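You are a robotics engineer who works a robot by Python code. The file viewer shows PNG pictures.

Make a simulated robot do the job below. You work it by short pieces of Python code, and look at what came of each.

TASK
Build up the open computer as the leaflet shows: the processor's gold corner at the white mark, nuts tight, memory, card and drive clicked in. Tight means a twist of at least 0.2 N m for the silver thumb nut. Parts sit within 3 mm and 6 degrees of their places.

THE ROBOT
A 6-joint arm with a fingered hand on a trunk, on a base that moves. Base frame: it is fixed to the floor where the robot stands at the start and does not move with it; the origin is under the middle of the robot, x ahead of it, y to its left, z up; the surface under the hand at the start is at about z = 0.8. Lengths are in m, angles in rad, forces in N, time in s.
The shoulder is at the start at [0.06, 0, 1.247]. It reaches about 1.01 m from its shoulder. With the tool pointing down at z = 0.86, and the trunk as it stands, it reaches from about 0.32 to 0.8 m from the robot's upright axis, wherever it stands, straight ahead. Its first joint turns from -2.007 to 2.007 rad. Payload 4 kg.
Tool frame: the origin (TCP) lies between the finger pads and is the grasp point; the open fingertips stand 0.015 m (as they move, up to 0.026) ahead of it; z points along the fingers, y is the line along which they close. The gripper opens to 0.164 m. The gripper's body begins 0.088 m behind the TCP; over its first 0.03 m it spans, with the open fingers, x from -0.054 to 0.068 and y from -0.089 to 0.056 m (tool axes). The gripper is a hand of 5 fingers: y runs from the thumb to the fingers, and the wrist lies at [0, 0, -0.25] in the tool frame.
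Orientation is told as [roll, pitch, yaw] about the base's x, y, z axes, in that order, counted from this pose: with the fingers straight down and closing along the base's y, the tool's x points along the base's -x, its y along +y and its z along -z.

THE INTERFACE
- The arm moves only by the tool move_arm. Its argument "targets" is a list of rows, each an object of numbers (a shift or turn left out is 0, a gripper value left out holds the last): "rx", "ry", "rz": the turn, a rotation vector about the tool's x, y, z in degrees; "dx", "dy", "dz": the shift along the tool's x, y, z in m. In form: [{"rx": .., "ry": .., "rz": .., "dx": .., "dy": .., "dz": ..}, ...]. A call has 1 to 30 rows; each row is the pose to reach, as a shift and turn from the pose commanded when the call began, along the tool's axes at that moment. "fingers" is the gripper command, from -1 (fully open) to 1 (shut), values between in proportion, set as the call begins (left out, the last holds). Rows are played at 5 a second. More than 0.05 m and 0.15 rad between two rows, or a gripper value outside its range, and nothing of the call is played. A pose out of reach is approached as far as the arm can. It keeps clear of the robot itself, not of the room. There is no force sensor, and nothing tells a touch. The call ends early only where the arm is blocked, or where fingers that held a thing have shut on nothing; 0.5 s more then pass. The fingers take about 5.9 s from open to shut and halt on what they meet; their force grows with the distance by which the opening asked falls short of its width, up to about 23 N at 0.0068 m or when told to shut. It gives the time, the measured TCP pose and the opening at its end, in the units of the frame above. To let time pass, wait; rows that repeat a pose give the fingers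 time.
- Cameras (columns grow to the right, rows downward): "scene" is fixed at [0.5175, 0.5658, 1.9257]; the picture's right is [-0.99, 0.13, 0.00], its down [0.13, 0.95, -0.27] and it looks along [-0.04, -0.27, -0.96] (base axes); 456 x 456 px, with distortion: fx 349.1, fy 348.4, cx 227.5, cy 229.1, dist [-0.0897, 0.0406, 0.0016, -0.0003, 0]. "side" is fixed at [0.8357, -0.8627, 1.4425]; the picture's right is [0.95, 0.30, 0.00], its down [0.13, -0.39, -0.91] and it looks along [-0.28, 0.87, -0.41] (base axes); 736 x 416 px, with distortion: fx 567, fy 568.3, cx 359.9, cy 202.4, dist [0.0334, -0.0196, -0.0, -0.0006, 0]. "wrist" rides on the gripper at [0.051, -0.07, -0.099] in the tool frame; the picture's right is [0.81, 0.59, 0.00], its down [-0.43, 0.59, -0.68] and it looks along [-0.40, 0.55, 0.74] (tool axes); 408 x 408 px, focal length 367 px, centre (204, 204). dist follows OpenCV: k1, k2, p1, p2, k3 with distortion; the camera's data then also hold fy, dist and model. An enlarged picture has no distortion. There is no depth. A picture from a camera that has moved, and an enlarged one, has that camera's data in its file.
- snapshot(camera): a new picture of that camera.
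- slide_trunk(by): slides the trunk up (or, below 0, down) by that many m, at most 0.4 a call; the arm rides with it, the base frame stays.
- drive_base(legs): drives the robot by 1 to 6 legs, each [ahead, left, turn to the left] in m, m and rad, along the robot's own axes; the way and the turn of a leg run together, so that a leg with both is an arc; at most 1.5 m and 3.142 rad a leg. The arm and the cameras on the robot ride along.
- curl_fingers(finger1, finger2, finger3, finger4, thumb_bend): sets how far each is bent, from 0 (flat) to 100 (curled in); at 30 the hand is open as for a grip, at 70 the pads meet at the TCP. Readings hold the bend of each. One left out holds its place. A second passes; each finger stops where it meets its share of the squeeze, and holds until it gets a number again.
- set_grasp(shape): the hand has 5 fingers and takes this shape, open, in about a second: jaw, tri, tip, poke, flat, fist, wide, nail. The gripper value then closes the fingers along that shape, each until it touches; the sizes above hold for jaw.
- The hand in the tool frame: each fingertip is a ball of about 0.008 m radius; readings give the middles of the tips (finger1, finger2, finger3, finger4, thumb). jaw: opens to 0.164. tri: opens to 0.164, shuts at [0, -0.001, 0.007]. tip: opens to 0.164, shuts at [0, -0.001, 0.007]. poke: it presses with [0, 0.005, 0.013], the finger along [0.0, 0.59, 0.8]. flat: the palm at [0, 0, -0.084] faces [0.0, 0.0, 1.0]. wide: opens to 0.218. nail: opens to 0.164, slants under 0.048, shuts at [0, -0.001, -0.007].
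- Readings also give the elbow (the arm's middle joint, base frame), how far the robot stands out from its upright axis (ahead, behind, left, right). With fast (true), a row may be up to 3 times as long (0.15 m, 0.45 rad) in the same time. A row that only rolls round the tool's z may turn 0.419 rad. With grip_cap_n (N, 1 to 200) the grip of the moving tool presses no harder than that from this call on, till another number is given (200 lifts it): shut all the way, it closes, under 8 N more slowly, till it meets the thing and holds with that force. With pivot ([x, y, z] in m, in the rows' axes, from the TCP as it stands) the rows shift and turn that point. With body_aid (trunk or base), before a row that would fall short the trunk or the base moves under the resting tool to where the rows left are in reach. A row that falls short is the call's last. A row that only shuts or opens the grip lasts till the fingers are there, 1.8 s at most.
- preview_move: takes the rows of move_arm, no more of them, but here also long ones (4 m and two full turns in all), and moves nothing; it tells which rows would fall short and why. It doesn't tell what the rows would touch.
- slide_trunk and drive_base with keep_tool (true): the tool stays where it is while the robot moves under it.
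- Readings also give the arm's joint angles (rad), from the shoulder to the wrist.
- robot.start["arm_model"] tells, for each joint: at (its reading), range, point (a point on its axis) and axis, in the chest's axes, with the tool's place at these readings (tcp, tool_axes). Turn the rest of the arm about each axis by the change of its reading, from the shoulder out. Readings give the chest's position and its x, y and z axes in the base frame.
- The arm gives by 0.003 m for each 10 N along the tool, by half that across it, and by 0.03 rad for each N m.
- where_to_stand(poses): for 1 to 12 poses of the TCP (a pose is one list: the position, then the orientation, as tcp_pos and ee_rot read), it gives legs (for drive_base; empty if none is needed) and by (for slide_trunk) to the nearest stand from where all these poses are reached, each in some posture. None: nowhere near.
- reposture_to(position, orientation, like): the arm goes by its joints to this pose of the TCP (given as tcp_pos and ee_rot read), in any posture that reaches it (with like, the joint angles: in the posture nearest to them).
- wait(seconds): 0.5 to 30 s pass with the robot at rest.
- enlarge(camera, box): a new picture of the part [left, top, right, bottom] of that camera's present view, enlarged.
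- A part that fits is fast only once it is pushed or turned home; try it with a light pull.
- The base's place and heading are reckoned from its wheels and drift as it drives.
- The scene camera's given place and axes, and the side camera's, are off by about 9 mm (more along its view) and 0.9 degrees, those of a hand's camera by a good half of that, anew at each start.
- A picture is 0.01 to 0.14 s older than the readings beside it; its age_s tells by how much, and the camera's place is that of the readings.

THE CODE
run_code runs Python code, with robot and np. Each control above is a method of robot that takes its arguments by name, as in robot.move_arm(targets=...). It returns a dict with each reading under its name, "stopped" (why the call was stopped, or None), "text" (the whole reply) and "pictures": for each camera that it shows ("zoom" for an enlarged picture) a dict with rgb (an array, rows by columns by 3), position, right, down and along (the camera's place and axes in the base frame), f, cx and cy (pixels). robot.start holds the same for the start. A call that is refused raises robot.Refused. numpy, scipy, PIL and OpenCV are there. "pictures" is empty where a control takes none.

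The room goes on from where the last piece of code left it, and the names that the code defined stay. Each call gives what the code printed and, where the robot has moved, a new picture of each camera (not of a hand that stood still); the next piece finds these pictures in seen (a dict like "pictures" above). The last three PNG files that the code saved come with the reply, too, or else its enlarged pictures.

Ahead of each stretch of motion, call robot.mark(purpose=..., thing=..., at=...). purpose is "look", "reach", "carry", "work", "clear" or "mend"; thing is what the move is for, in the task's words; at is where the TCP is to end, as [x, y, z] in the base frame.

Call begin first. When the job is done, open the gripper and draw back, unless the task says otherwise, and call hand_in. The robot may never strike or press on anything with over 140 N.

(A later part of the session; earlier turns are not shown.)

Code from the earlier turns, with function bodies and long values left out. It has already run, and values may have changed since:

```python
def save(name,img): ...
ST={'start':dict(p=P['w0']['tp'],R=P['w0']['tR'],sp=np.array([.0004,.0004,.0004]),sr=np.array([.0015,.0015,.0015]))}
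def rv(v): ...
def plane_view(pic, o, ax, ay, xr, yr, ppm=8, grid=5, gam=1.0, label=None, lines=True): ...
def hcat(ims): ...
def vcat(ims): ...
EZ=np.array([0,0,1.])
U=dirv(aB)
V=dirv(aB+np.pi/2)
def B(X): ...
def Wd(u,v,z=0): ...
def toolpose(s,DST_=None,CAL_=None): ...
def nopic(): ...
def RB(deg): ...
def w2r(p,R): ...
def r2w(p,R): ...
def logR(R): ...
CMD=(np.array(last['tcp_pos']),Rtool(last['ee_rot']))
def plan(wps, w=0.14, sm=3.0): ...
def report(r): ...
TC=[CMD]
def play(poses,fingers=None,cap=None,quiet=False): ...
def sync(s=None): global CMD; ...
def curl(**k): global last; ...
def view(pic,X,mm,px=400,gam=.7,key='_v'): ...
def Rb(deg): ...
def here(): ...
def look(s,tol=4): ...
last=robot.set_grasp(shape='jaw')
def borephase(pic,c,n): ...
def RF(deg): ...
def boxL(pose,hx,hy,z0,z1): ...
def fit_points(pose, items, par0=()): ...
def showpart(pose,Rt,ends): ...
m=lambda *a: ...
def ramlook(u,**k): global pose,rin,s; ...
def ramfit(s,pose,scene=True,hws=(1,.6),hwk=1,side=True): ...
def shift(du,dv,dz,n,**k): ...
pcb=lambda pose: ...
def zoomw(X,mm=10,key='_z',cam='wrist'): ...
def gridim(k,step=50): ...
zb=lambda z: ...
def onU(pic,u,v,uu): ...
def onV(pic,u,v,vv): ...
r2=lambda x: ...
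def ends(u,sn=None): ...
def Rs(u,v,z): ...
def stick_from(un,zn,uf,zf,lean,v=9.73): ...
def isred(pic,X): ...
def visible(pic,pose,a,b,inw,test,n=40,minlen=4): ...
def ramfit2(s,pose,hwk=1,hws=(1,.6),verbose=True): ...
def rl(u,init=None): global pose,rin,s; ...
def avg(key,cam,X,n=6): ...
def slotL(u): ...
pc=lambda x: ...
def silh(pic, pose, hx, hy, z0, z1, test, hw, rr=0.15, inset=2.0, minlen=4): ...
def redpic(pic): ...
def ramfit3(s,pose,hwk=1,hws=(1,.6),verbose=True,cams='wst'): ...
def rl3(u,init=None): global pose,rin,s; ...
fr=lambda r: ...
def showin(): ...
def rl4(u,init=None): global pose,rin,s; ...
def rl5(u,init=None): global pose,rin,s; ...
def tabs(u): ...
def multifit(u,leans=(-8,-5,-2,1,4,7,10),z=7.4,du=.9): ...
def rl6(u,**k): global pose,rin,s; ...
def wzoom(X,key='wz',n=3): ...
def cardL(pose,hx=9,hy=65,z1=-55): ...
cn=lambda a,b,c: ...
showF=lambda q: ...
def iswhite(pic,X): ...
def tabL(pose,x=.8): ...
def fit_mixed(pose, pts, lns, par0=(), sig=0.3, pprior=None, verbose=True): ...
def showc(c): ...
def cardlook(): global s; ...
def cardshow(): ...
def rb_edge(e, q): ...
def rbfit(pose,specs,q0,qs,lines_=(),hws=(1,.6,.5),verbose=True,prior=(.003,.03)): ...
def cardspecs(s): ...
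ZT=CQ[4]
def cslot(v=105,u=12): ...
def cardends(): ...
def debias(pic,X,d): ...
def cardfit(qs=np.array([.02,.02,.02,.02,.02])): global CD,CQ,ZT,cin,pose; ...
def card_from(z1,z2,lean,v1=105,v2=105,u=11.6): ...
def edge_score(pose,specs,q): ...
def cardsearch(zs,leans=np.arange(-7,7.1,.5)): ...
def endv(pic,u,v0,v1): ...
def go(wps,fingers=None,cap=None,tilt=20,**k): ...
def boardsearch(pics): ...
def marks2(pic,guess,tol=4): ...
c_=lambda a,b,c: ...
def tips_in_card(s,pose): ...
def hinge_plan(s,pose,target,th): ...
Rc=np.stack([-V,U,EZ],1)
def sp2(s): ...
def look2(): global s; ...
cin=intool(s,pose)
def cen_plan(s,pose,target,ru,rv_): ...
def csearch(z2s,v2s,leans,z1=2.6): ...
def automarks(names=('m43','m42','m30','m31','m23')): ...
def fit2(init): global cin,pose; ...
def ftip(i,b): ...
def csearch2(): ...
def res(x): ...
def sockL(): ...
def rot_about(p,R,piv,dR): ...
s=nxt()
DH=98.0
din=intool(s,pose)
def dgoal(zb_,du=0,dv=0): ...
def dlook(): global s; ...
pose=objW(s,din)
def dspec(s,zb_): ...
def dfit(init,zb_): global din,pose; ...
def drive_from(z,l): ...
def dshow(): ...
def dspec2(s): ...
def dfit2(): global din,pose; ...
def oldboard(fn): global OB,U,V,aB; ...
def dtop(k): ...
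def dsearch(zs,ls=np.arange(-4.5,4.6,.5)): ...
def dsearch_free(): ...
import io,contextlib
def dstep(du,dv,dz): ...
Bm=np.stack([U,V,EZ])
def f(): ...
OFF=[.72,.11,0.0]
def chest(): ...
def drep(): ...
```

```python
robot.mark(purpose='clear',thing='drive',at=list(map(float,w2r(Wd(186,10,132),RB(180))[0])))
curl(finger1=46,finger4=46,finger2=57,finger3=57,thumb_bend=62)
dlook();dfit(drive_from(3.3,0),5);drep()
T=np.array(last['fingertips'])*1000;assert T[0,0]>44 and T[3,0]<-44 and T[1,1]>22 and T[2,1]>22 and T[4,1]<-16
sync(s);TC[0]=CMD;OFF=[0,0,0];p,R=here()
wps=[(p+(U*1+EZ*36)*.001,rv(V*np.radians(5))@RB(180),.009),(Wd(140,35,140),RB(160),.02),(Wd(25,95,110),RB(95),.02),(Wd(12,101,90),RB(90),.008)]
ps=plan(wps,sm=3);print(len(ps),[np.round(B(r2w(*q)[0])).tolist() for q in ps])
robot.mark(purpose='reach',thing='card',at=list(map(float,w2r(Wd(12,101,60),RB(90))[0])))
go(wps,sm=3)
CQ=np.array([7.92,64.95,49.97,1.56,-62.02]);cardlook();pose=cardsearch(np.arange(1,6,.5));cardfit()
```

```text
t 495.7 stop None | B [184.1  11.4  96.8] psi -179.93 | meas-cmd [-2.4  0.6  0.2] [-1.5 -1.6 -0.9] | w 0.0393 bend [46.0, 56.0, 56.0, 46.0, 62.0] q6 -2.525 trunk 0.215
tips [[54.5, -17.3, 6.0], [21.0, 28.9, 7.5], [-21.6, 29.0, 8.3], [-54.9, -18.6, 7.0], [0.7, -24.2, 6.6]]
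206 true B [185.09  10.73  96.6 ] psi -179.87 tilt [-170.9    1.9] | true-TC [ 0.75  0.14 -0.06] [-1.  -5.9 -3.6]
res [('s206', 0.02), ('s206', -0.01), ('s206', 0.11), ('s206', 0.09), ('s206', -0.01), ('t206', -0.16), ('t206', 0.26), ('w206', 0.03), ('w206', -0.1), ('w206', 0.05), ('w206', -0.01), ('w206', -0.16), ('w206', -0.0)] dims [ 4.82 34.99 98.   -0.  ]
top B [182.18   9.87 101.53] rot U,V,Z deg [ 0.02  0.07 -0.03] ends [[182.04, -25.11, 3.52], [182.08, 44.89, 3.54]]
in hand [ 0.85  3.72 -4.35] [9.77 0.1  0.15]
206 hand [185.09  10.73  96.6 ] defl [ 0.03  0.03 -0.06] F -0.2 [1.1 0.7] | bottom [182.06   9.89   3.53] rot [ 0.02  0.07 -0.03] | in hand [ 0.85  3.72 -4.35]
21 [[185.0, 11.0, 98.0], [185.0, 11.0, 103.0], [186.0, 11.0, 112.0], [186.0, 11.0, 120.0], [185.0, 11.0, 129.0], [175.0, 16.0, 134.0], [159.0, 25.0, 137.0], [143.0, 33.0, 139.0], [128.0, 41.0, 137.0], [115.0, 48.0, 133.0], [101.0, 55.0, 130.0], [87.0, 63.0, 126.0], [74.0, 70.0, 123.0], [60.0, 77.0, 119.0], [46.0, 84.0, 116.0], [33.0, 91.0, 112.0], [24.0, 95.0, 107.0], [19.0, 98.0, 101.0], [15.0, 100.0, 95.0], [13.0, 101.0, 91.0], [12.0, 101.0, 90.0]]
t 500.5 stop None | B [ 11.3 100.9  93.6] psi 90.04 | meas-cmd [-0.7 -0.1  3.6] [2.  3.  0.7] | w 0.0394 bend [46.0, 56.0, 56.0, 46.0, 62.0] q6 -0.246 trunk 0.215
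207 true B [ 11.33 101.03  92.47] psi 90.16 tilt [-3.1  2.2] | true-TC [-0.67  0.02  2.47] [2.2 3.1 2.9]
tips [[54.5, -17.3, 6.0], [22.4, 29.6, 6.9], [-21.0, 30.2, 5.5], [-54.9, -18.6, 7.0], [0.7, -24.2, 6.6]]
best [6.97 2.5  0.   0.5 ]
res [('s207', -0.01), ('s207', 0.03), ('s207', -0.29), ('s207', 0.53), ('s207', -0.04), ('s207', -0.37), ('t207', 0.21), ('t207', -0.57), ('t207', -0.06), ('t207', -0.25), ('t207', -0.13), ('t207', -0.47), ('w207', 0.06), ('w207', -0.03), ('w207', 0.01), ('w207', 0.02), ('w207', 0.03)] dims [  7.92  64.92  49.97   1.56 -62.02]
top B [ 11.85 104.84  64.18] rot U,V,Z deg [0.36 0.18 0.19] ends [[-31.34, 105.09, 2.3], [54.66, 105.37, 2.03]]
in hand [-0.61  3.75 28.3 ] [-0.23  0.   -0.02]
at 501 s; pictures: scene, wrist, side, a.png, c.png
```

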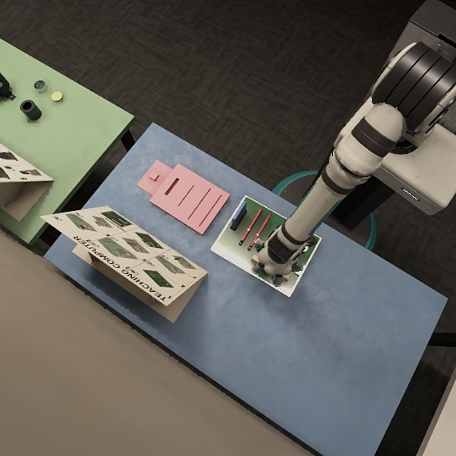

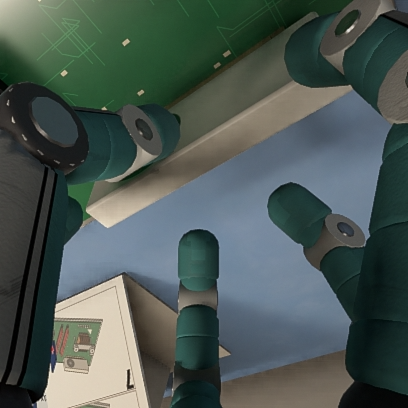

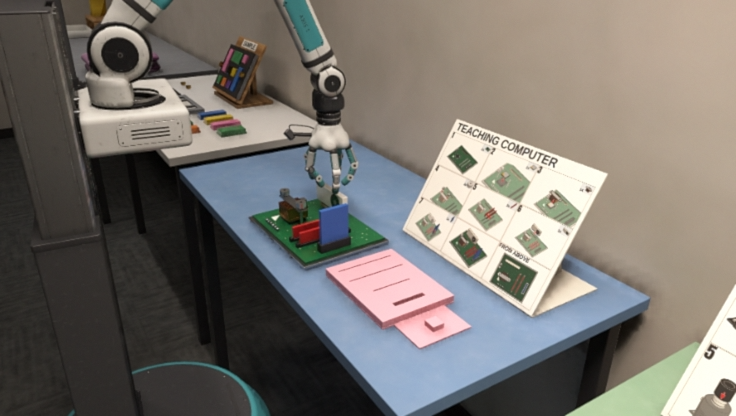

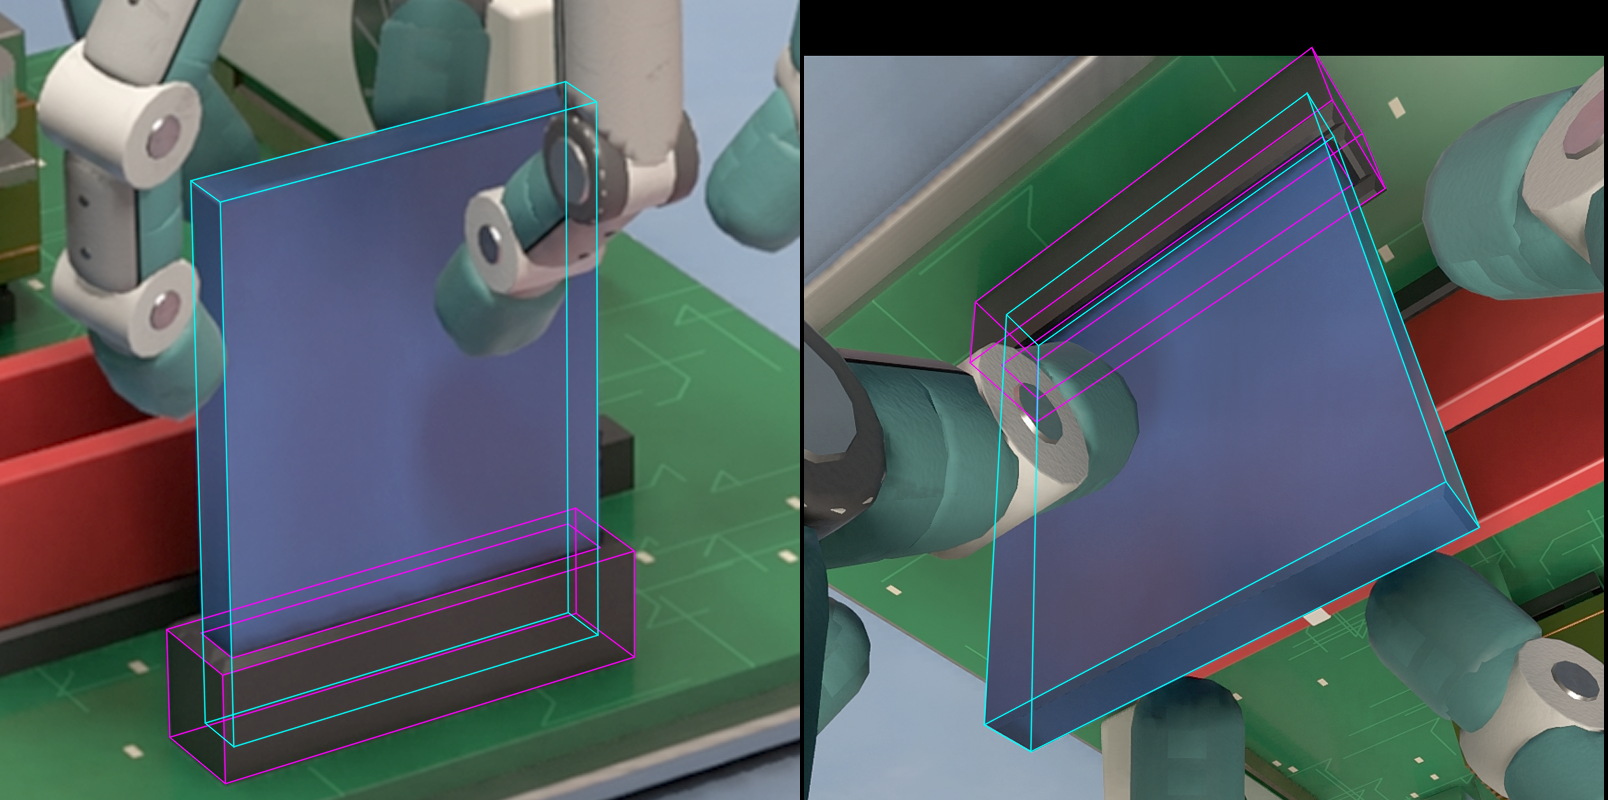

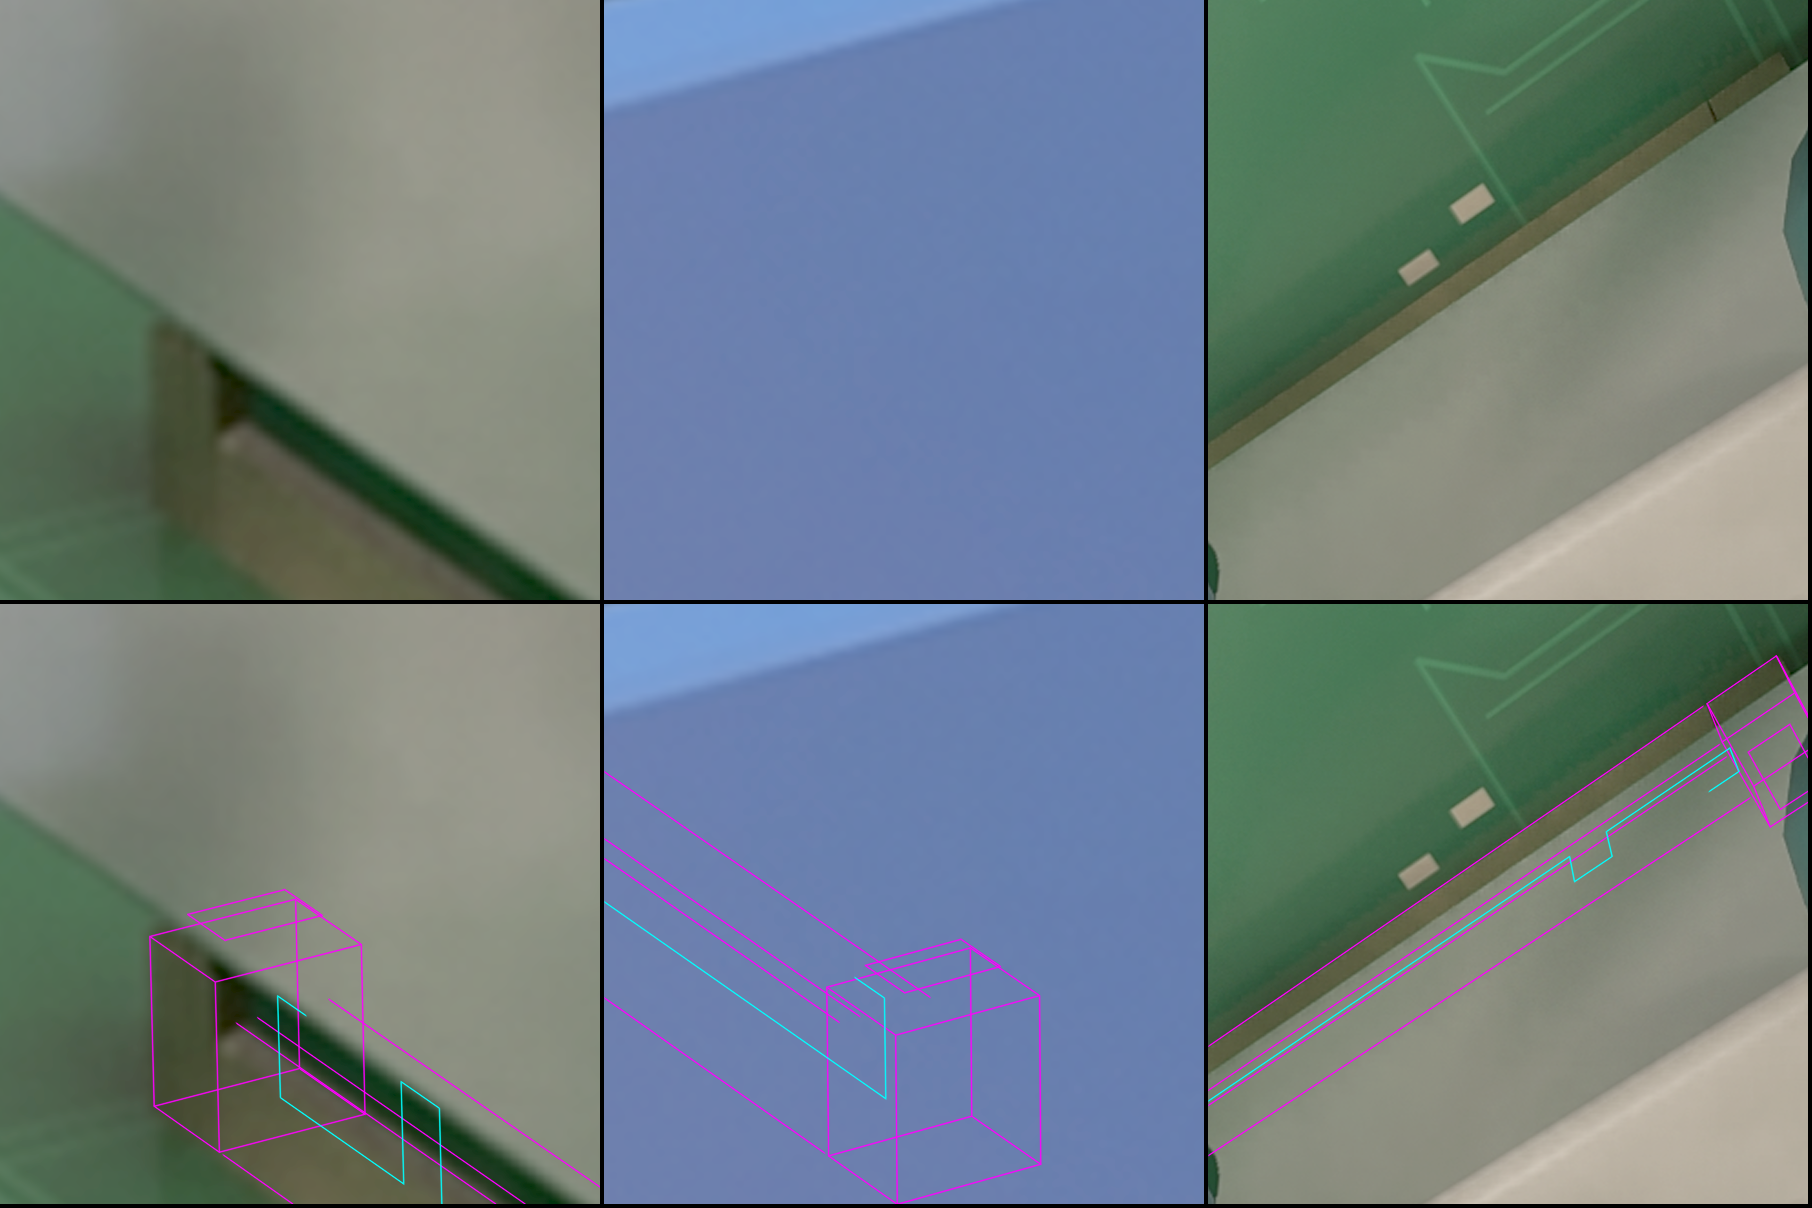

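```python
def cardspecs(s):
    w,sd,t='w'+s,'s'+s,'t'+s
    sp=[(sd,(1,(-61,-25),-1),4),(sd,(1,(-22,0),-1),4),(sd,(1,-1,(-45,-30)),4),(sd,(-1,1,(-18,-4)),4),(sd,(-1,(48,61),1),4),
        (t,(1,(-61,-55),1),3),(t,((-5.5,5.5),-1,1),3),(t,((-5.5,5.5),1,1),3),(t,(-1,(-61,-51),-1),3),(t,(-1,-1,(-44,-5)),3),(t,(-1,1,(-44,-5)),3),
        (w,(-1,(-40,-15),1),10),(w,(-1,(-10,20),1),10),(w,(-1,(25,61),1),10),(w,(1,(-25,6),-1),7),(w,((-6,-5),1,1),10)]
    return sp,[]
def defl(): return np.stack([U,V,EZ])@(w2r(*toolpose(s))[0]-ST[s]['tc'][0])*1000
def crep(zs=np.arange(1,6,.5),quiet=True):
    global pose
    with contextlib.redirect_stdout(io.StringIO() if quiet else __import__('sys').stdout): cardlook();pose=cardsearch(zs);cardfit(np.full(5,.005))
    d=defl()-OFF;print(s,'hand',np.round(B(toolpose(s)[0]),2),'defl',np.round(d,2),'F %.1f'%(d[2]*3.3),chest(),last['bend']);showpart(pose,Rc,[(0,-43,ZT),(0,43,ZT)]);showc(cin);return d[2]*3.3
go([(Wd(11.8,101,68),RB(90),.008),(Wd(11.8,100.6,60),RB(90),.003)],sm=2)
crep();OFF=defl();print(OFF)
curl(finger1=52,finger4=52,finger2=70.5,finger3=70.5,thumb_bend=70.5)
crep(quiet=False)
```

```text
t 502.4 stop None | B [ 11.3 102.5  58.9] psi 90.21 | meas-cmd [-0.5  1.9 -1.1] [3.  3.  3.7] | w 0.0394 bend [46.0, 56.0, 56.0, 46.0, 62.0] q6 -0.246 trunk 0.215
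208 hand [ 10.77 101.86  60.11] defl [-1.81  1.34  2.58] F 8.5 [0.6 1.6] [46.0, 56.0, 56.0, 46.0, 62.0]
top B [ 11.8  104.84  64.16] rot U,V,Z deg [0.3  0.03 0.03] ends [[-31.23, 105.15, 2.16], [54.77, 105.19, 2.12]]
in hand [-1.02  2.99 -4.05] [-0.14 -0.15  0.16]
[-1.8061  1.3429  2.58  ]
t 503.6 stop None | B [ 11.4 103.   59.3] psi 90.21 | meas-cmd [ 0.6  1.1 -0.8] [ 0.1 -0.2  0.3] | w 0.028 bend [52.0, 61.0, 61.0, 52.0, 70.0] q6 -0.248 trunk 0.215
tips [[43.2, -13.4, 7.7], [14.5, 19.2, 10.0], [-14.0, 18.8, 10.2], [-42.3, -14.4, 7.6], [-0.1, -9.3, 6.8]]
209 true B [ 11.19 102.46  60.17] psi 90.20 tilt [-3.1  3.3] | true-TC [-1.39  1.95  2.64] [5.5 6.2 6.4]
tips [[43.2, -13.4, 7.7], [14.5, 19.2, 10.0], [-14.0, 18.8, 10.2], [-42.3, -14.4, 7.6], [-0.1, -9.3, 6.8]]
best [ 8.21  2.5   0.   -2.5 ]
res [('s209', -0.15), ('s209', 0.02), ('s209', -0.43), ('s209', -0.39), ('s209', -0.23), ('t209', 0.12), ('t209', 0.19), ('t209', 0.06), ('t209', -0.15), ('t209', -0.24), ('t209', -0.03), ('w209', 0.01), ('w209', 0.02), ('w209', 0.03), ('w209', -0.05), ('w209', -0.27)] dims [  7.92  64.92  49.97   1.56 -62.02]
top B [ 11.74 108.37  63.91] rot U,V,Z deg [-3.01  0.4   0.4 ] ends [[-31.68, 104.82, 2.28], [54.32, 105.41, 1.67]]
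in hand [-0.56  5.92 -3.73] [ 3.2   0.23 -0.19]
209 hand [ 11.19 102.46  60.17] defl [0.41 0.6  0.06] F 0.2 [0.6 1.6] [52.0, 61.0, 61.0, 52.0, 70.0]
top B [ 11.74 108.37  63.91] rot U,V,Z deg [-3.01  0.4   0.4 ] ends [[-31.68, 104.82, 2.28], [54.32, 105.41, 1.67]]
in hand [-0.56  5.92 -3.73] [ 3.2   0.23 -0.19]
at 504 s; pictures: scene, wrist, side, c.png
```

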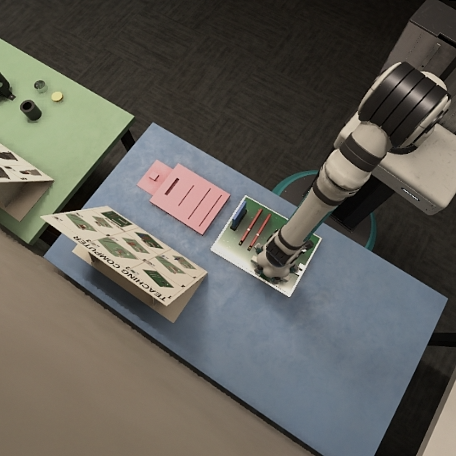

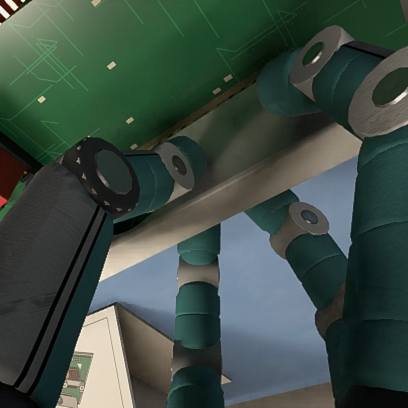

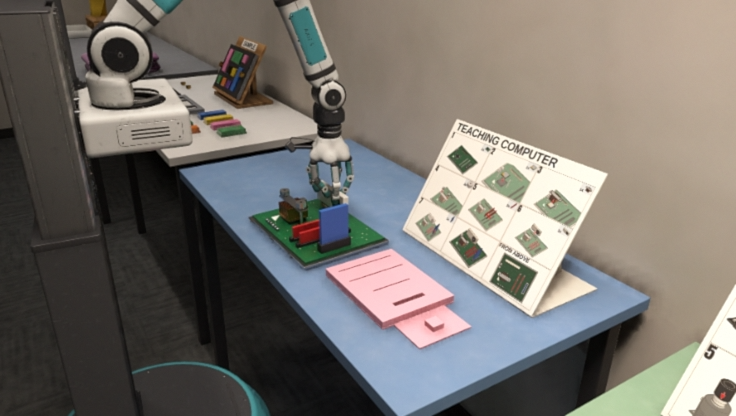

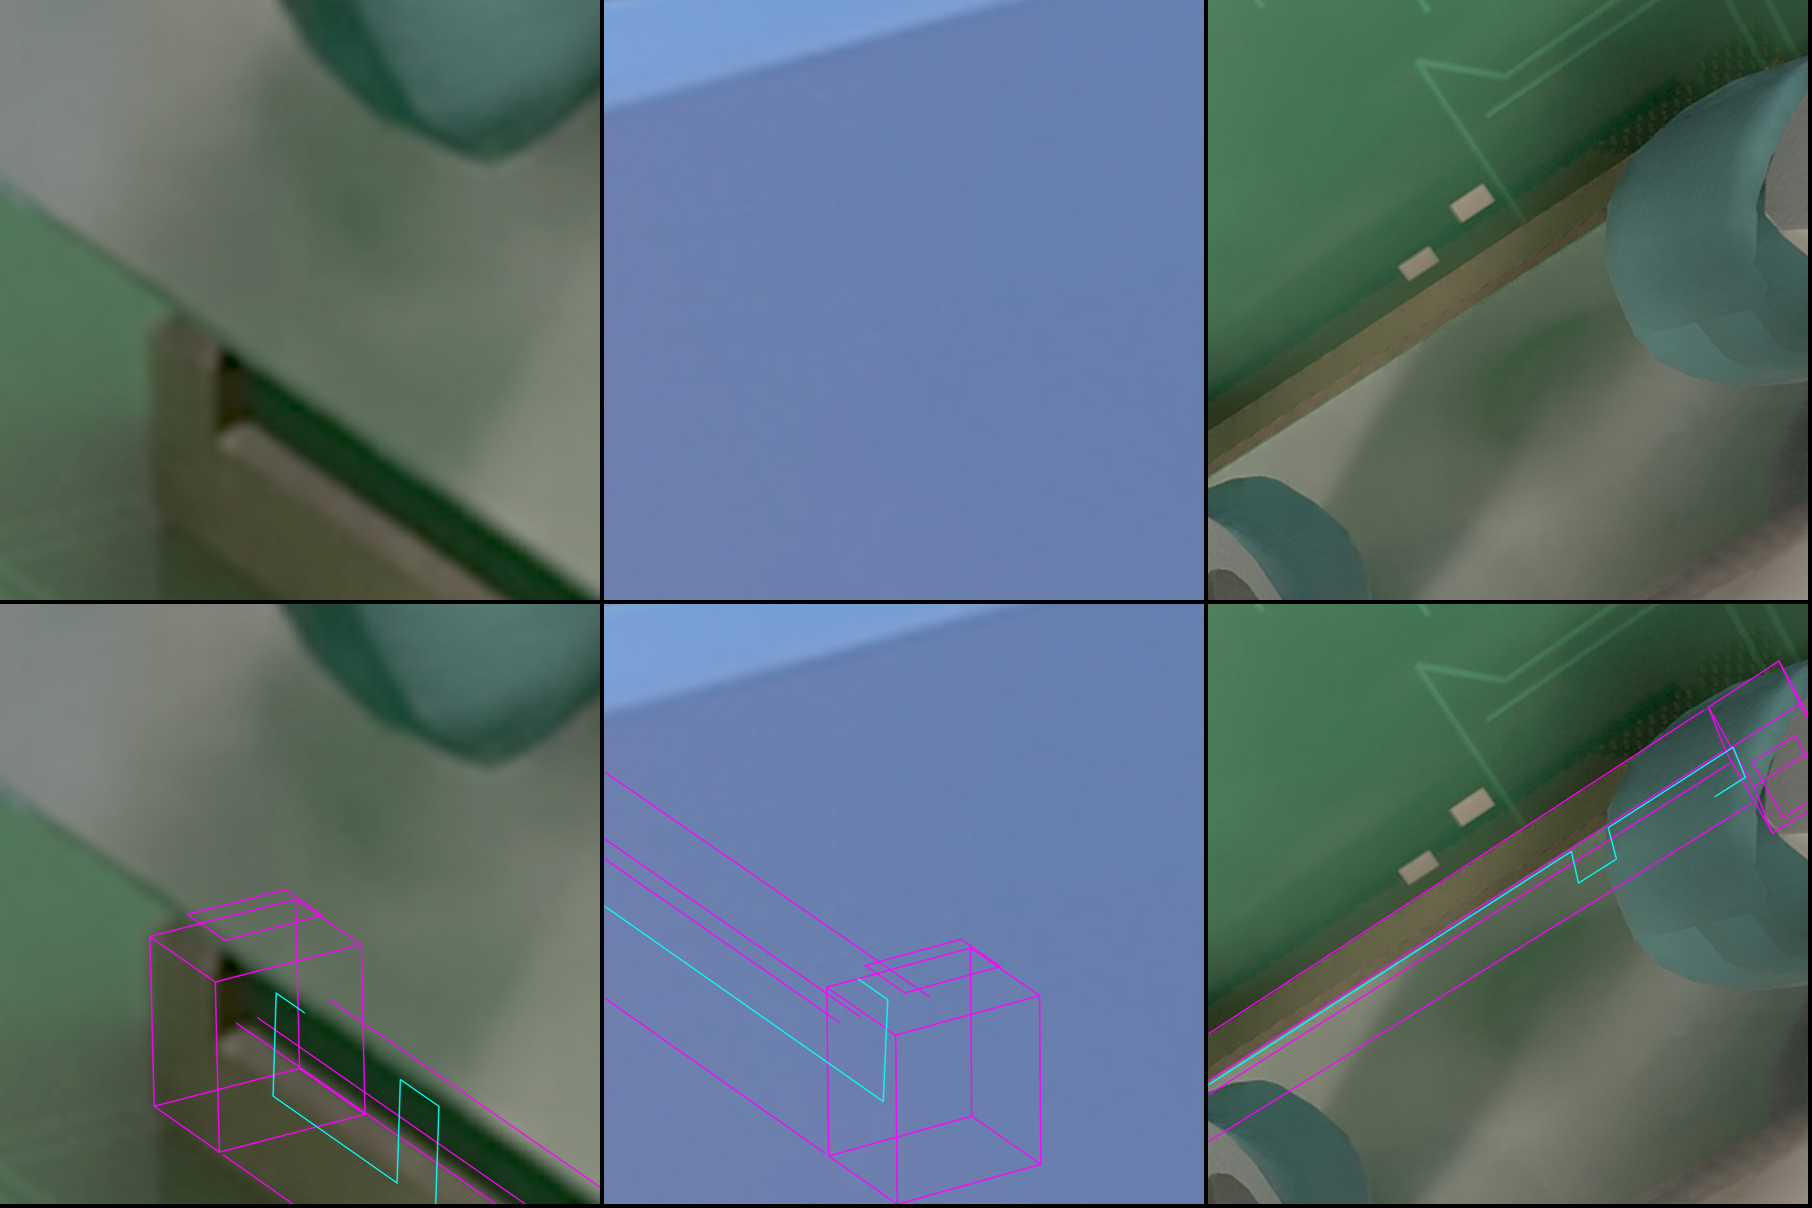

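```python
import inspect
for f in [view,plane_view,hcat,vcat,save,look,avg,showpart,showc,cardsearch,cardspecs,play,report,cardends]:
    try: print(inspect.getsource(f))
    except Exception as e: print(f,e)
crep()
from PIL import Image
a=robot.snapshot(camera='side')['pictures']['side']['rgb'];b=robot.snapshot(camera='scene')['pictures']['scene']['rgb'];c=robot.snapshot(camera='wrist')['pictures']['wrist']['rgb']
Image.fromarray(a).resize((1472,832)).save('/tmp/a.png');Image.fromarray(b).resize((912,912)).save('/tmp/b.png');Image.fromarray(c).resize((816,816)).save('/tmp/c.png')
```

```text
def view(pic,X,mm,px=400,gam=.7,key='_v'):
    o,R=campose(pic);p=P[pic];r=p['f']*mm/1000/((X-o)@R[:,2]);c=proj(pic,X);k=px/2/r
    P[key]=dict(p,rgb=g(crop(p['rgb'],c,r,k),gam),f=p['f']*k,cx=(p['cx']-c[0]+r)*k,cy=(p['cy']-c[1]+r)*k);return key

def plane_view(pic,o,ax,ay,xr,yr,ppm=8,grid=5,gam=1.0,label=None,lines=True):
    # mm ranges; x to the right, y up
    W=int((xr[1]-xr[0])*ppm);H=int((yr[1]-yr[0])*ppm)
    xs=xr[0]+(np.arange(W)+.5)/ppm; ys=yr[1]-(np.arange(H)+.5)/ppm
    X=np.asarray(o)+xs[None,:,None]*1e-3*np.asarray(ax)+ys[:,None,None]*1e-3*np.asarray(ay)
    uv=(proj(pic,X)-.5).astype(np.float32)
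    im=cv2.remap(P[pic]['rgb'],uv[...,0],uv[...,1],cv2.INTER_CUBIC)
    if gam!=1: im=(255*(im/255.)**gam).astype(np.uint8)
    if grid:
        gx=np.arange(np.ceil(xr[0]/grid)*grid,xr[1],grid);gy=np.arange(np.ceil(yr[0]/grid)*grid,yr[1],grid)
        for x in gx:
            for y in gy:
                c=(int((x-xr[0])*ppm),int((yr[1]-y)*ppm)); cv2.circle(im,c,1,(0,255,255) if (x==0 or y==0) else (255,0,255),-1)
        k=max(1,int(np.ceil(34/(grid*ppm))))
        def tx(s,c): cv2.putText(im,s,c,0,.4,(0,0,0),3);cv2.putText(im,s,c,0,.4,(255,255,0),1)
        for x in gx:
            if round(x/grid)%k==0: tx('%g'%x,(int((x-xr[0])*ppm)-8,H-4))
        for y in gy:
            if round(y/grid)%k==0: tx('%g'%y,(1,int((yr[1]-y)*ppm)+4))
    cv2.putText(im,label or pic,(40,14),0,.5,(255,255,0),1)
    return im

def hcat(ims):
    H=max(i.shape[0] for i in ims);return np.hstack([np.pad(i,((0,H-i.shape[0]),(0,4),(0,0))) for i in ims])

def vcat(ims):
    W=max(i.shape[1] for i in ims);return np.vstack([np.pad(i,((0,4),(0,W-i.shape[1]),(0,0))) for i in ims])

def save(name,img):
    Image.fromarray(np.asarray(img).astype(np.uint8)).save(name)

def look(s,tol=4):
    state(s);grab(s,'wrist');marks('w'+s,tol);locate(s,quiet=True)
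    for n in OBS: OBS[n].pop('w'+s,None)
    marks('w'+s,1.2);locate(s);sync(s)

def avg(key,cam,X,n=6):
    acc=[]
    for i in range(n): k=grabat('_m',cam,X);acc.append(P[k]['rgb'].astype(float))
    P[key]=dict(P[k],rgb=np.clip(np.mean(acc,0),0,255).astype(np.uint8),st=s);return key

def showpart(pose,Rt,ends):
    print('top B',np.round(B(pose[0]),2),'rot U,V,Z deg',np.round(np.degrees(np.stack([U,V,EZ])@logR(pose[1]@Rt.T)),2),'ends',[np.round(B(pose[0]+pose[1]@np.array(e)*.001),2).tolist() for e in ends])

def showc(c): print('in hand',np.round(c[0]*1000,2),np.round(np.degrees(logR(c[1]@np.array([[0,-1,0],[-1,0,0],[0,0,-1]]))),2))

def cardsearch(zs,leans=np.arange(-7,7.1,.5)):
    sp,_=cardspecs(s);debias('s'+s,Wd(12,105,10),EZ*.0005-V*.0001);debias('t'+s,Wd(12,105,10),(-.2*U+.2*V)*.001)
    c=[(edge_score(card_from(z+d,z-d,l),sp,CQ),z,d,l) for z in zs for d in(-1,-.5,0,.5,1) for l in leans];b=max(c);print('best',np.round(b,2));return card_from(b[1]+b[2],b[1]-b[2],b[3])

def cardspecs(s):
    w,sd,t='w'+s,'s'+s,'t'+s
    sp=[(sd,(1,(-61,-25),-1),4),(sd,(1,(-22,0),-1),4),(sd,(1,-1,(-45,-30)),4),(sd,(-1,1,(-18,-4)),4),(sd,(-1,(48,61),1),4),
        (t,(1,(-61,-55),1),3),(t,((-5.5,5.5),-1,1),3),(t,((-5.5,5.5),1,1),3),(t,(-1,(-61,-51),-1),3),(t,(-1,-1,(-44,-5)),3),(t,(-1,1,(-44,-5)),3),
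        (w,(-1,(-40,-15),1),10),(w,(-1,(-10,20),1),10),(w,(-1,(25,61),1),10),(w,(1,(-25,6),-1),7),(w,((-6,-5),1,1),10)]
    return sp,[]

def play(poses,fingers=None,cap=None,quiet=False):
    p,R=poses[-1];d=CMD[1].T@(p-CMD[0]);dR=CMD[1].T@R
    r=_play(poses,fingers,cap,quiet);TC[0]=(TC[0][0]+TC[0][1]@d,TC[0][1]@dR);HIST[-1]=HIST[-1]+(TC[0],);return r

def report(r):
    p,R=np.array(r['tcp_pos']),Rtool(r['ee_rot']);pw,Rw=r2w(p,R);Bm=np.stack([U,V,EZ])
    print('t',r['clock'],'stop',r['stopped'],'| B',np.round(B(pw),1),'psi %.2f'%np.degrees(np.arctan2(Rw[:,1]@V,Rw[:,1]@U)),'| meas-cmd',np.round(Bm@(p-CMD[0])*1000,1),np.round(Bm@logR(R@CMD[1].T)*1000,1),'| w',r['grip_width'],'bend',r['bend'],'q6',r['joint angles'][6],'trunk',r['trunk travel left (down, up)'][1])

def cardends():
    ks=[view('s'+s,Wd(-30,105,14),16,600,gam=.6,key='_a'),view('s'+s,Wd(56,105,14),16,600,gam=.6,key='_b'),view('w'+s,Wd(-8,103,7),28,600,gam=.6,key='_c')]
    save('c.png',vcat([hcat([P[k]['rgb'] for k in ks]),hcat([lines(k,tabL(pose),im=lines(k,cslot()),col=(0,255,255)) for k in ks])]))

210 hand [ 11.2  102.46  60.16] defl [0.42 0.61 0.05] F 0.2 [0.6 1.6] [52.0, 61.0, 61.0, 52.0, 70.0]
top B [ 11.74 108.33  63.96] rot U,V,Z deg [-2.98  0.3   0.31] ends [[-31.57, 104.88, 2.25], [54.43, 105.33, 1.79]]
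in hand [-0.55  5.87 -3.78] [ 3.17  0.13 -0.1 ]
at 504 s; pictures: a.png, b.png, c.png
```

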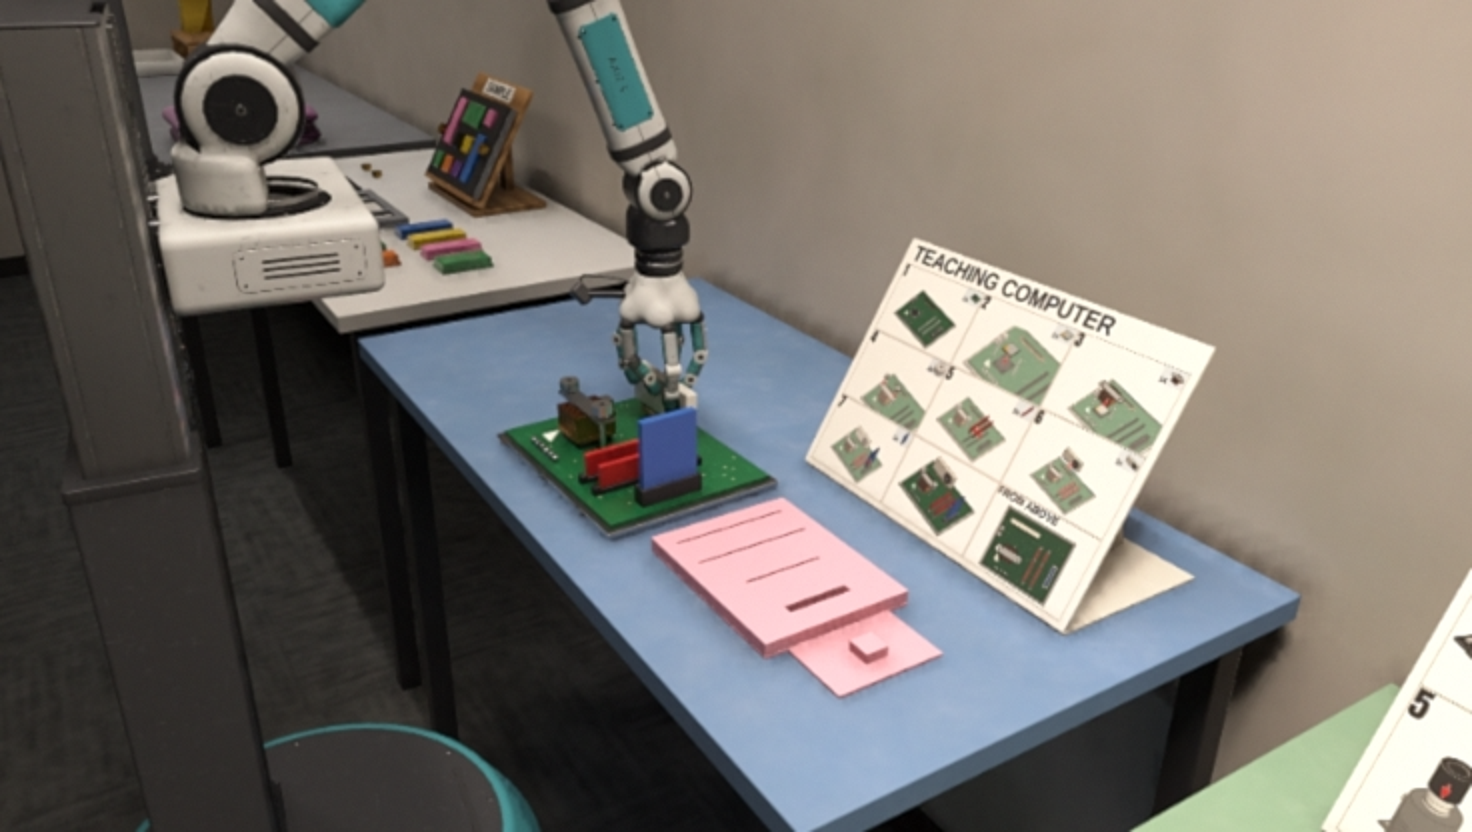

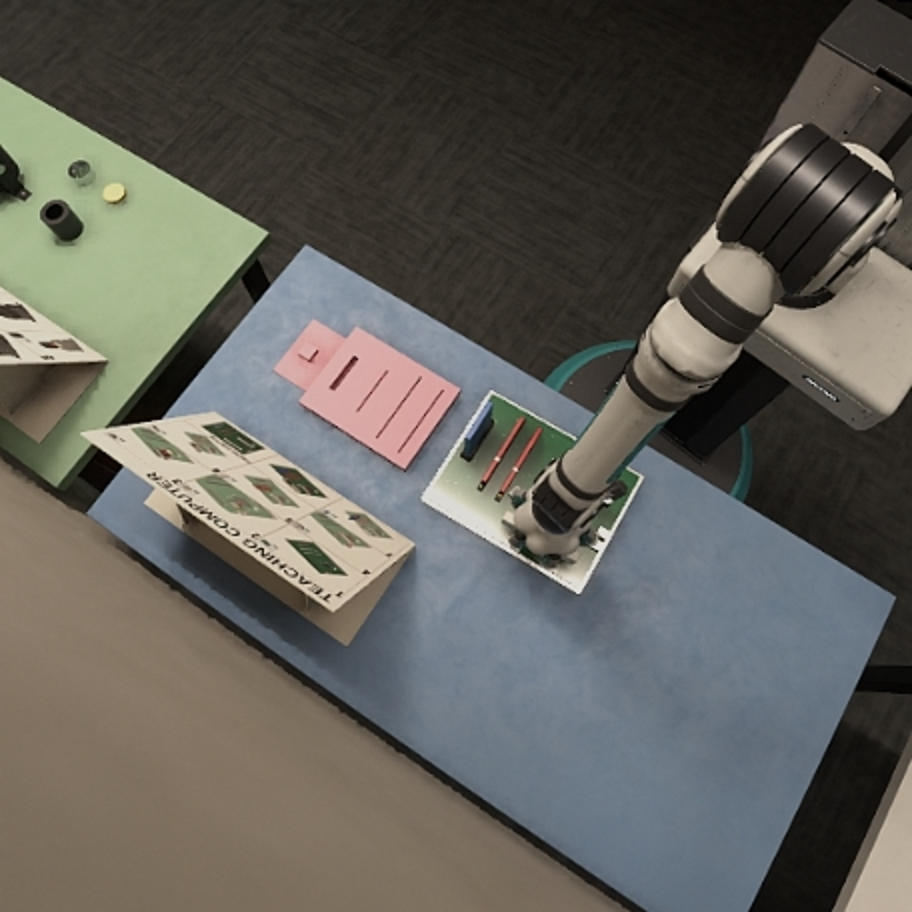

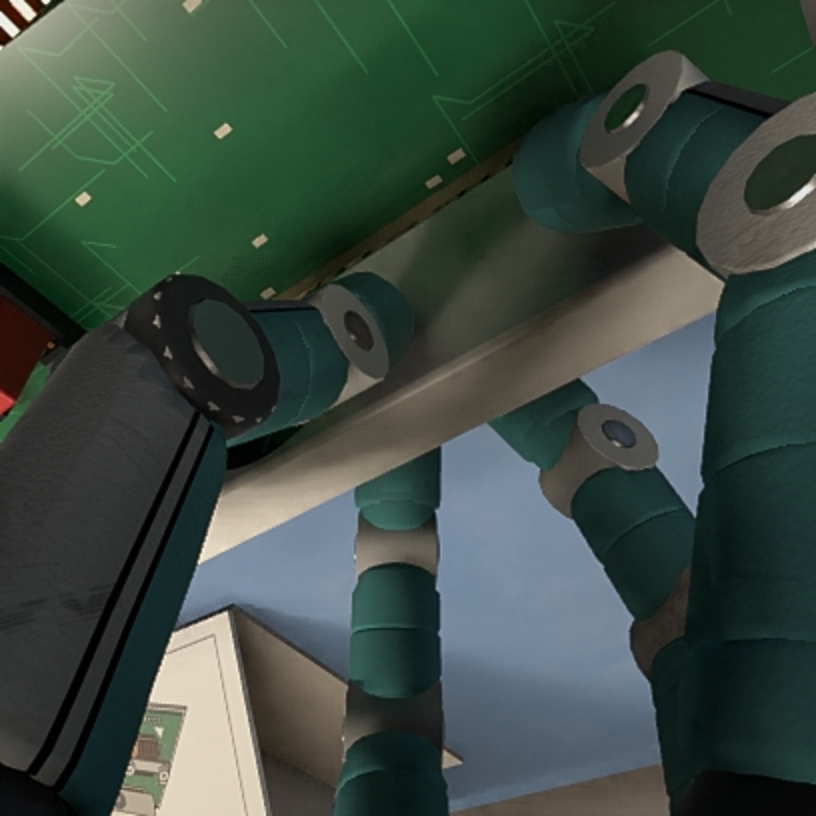

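```python
p0,R0=here()
p1=p0-V*.0031;p2=p1+EZ*.0025
robot.mark(purpose='work',thing='card',at=w2r(p2,R0)[0].tolist())
go([(p1,R0,.002),(p2,R0,.0015)],sm=2)
crep(np.arange(1,7,.5))
```

```text
t 505.0 stop None | B [13.4 97.7 61.5] psi 51.58 | meas-cmd [ 2.2 -1.6 -1.2] [   0.5   -4.2 -674. ] | w 0.028 bend [52.0, 60.0, 60.0, 52.0, 70.0] q6 -0.229 trunk 0.215
211 hand [13.37 97.75 61.51] defl [ 2.64 -0.99 -1.12] F -3.7 [0.9 1.8] [52.0, 60.0, 60.0, 52.0, 70.0]
top B [ 11.6  101.96  64.96] rot U,V,Z deg [ 2.01 -0.66 -0.79] ends [[-30.67, 104.73, 2.5], [55.32, 103.52, 3.47]]
in hand [ 4.    2.21 -3.45] [ -1.88   0.17 -37.62]
at 505 s; pictures: scene, wrist, side, c.png
```

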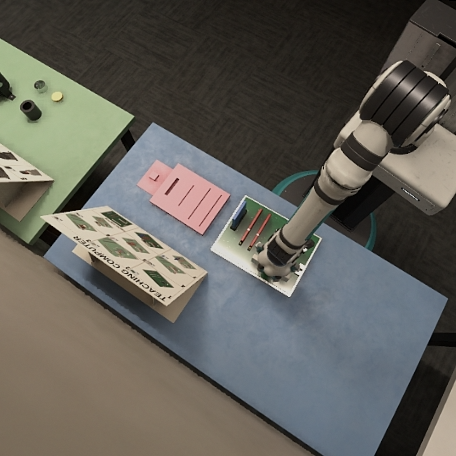

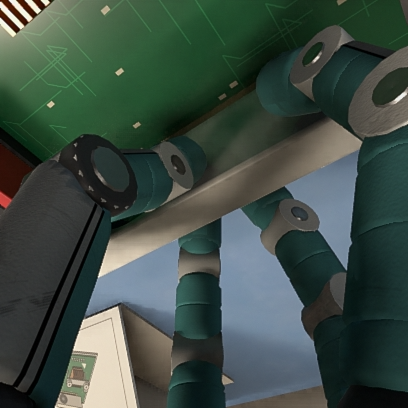

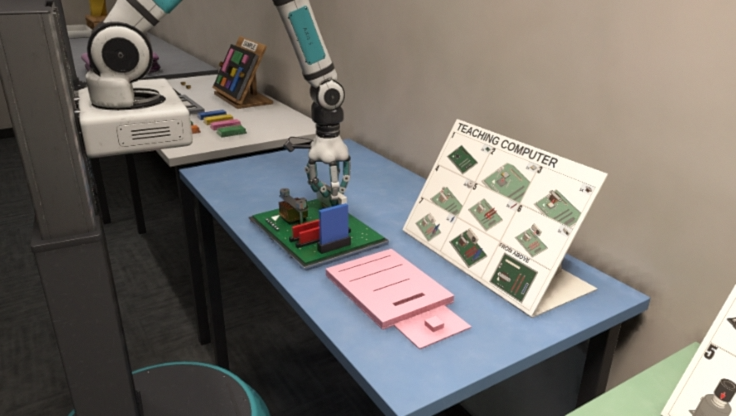

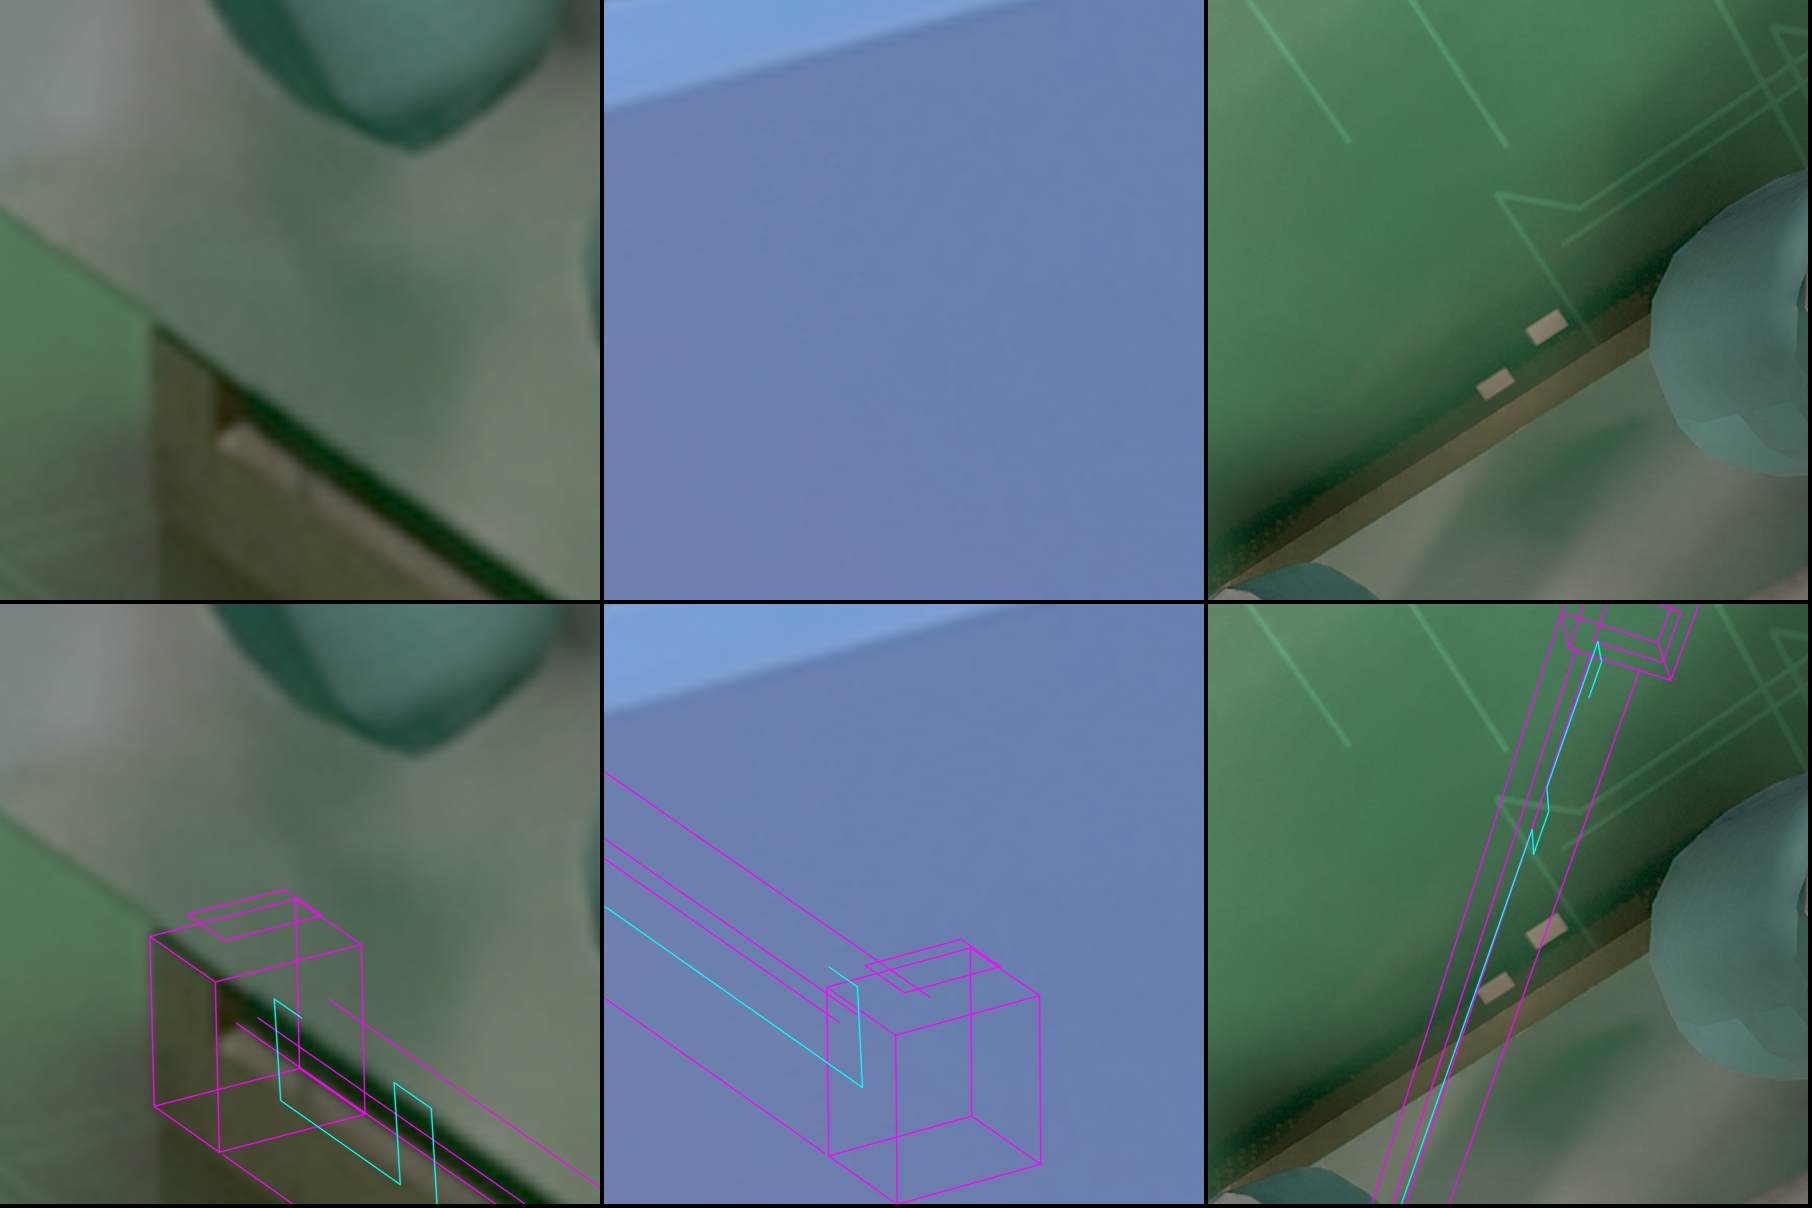

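```python
print(last['ee_rot'],last['tcp_pos'])
import types,dis
def gl(f):
    out=set()
    def rec(c):
        for i in dis.get_instructions(c):
            if i.opname=='LOAD_GLOBAL': out.add(i.argval)
        for k in c.co_consts:
            if isinstance(k,types.CodeType): rec(k)
    rec(f.__code__);return out
USED={}
for n_,f_ in list(globals().items()):
    if isinstance(f_,types.FunctionType) and f_.__globals__ is globals():
        for g_ in gl(f_):
            if g_ in globals() and not isinstance(globals()[g_],(types.FunctionType,types.ModuleType)): USED.setdefault(g_,[]).append(n_)
for k_ in sorted(USED): print(k_,USED[k_][:6])
```

```text
[-0.001, -0.004, -0.662] [0.3474, 0.3839, 0.8762]
BOLD ['oldboard']
CAL ['toolpose', 'campose', 'BA', 'w2r', 'r2w', 'tproj']
CD ['cardshow']
CMD ['plan', 'torows', 'report', 'play', '_play', 'rel']
CQ ['cardfit', 'cardsearch', 'csearch', 'fit2', 'csearch2']
DH ['dgoal', 'dspec', 'dfit', 'drive_from', 'dspec2', 'dshow']
DIST ['BA']
DQ ['dfit', 'dsearch', 'dfit2', 'dsearch_free']
DST ['toolpose', 'BA', 'locate']
EZ ['Wd', 'report', 'cmp', 'Rb', 'showobj', 'unsync']
HE_R ['campose', 'tproj', 'tray', 'bgshift']
HE_t ['campose', 'tproj', 'tray', 'bgshift']
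HIST ['play', '_play']
LEVEL ['BA', 'marks', 'onboard', 'boardshift', 'boardsearch', 'marks2']
LID ['cpu_in_tool', 'lidpx', 'cpufit']
NT ['nutcheck', 'getph', 'nstep']
O ['res']
OB ['B', 'Wd', 'reframe', 'marks', 'boardshift', 'moveboard']
OBS ['ob', 'BA', 'locate', 'look', 'boardshift', 'nstep']
OF ['BF', 'WF']
OFF ['unsync', 'drep', 'crep']
P ['sheet', 'edgefit', 'campose', 'proj', 'ray', 'BA']
PH ['nstep']
PRI ['BA']
PT ['BA', 'reframe', 'marks', 'locate', 'boardshift', 'moveboard']
Qboard ['reframe']
R0 ['Rtool']
RFm ['showF']
RN ['nut_in_tool', 'phase', 'borephase']
Rc ['cardfit', 'fit2', 'crep']
Rc0 ['cpu_in_tool']
Rot ['Rtool', 'logR']
Rsock ['cpufit']
S ['tighten', 'finish', 'nstep']
SK ['sockL', 'dgoal', 'drive_from']
SN ['nxt', 'checkboard']
ST ['toolpose', 'BA', 'state', 'tipsW', '_state', 'cmp']
TC ['state', 'play', 'unsync']
TOBS ['BA']
U ['B', 'Wd', 'marks', 'report', 'sqang', 'cmp']
UF ['BF', 'WF']
V ['B', 'Wd', 'marks', 'report', 'sqang', 'cmp']
VF ['BF', 'WF']
ZT ['tabL', 'card_from', 'fit2', 'crep']
aB ['reframe', 'RB', 'Rb', 'moveboard', 'checkboard', 'oldboard']
aF ['checkboard', 'RF']
cin ['cardfit', 'fit2', 'crep']
din ['dgoal', 'dfit', 'dfit2', 'dsearch_free', 'drep']
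it ['oc', 'om']
last ['tips', '_play', 'sync', 'curl', '_state', 'wait']
pose ['pc', 'f', 'ramlook', 'rl', 'rl3', 'rl4']
rin ['ramlook', 'rl', 'showin', 'rl4', 'rl5']
robot ['zoom', 'fullpx', '_play', 'curl', 'wait']
s ['f', 'ramlook', 'ends', 'rl', 'avg', 'rl3']
at 505 s; pictures: none, as the robot has not moved
```

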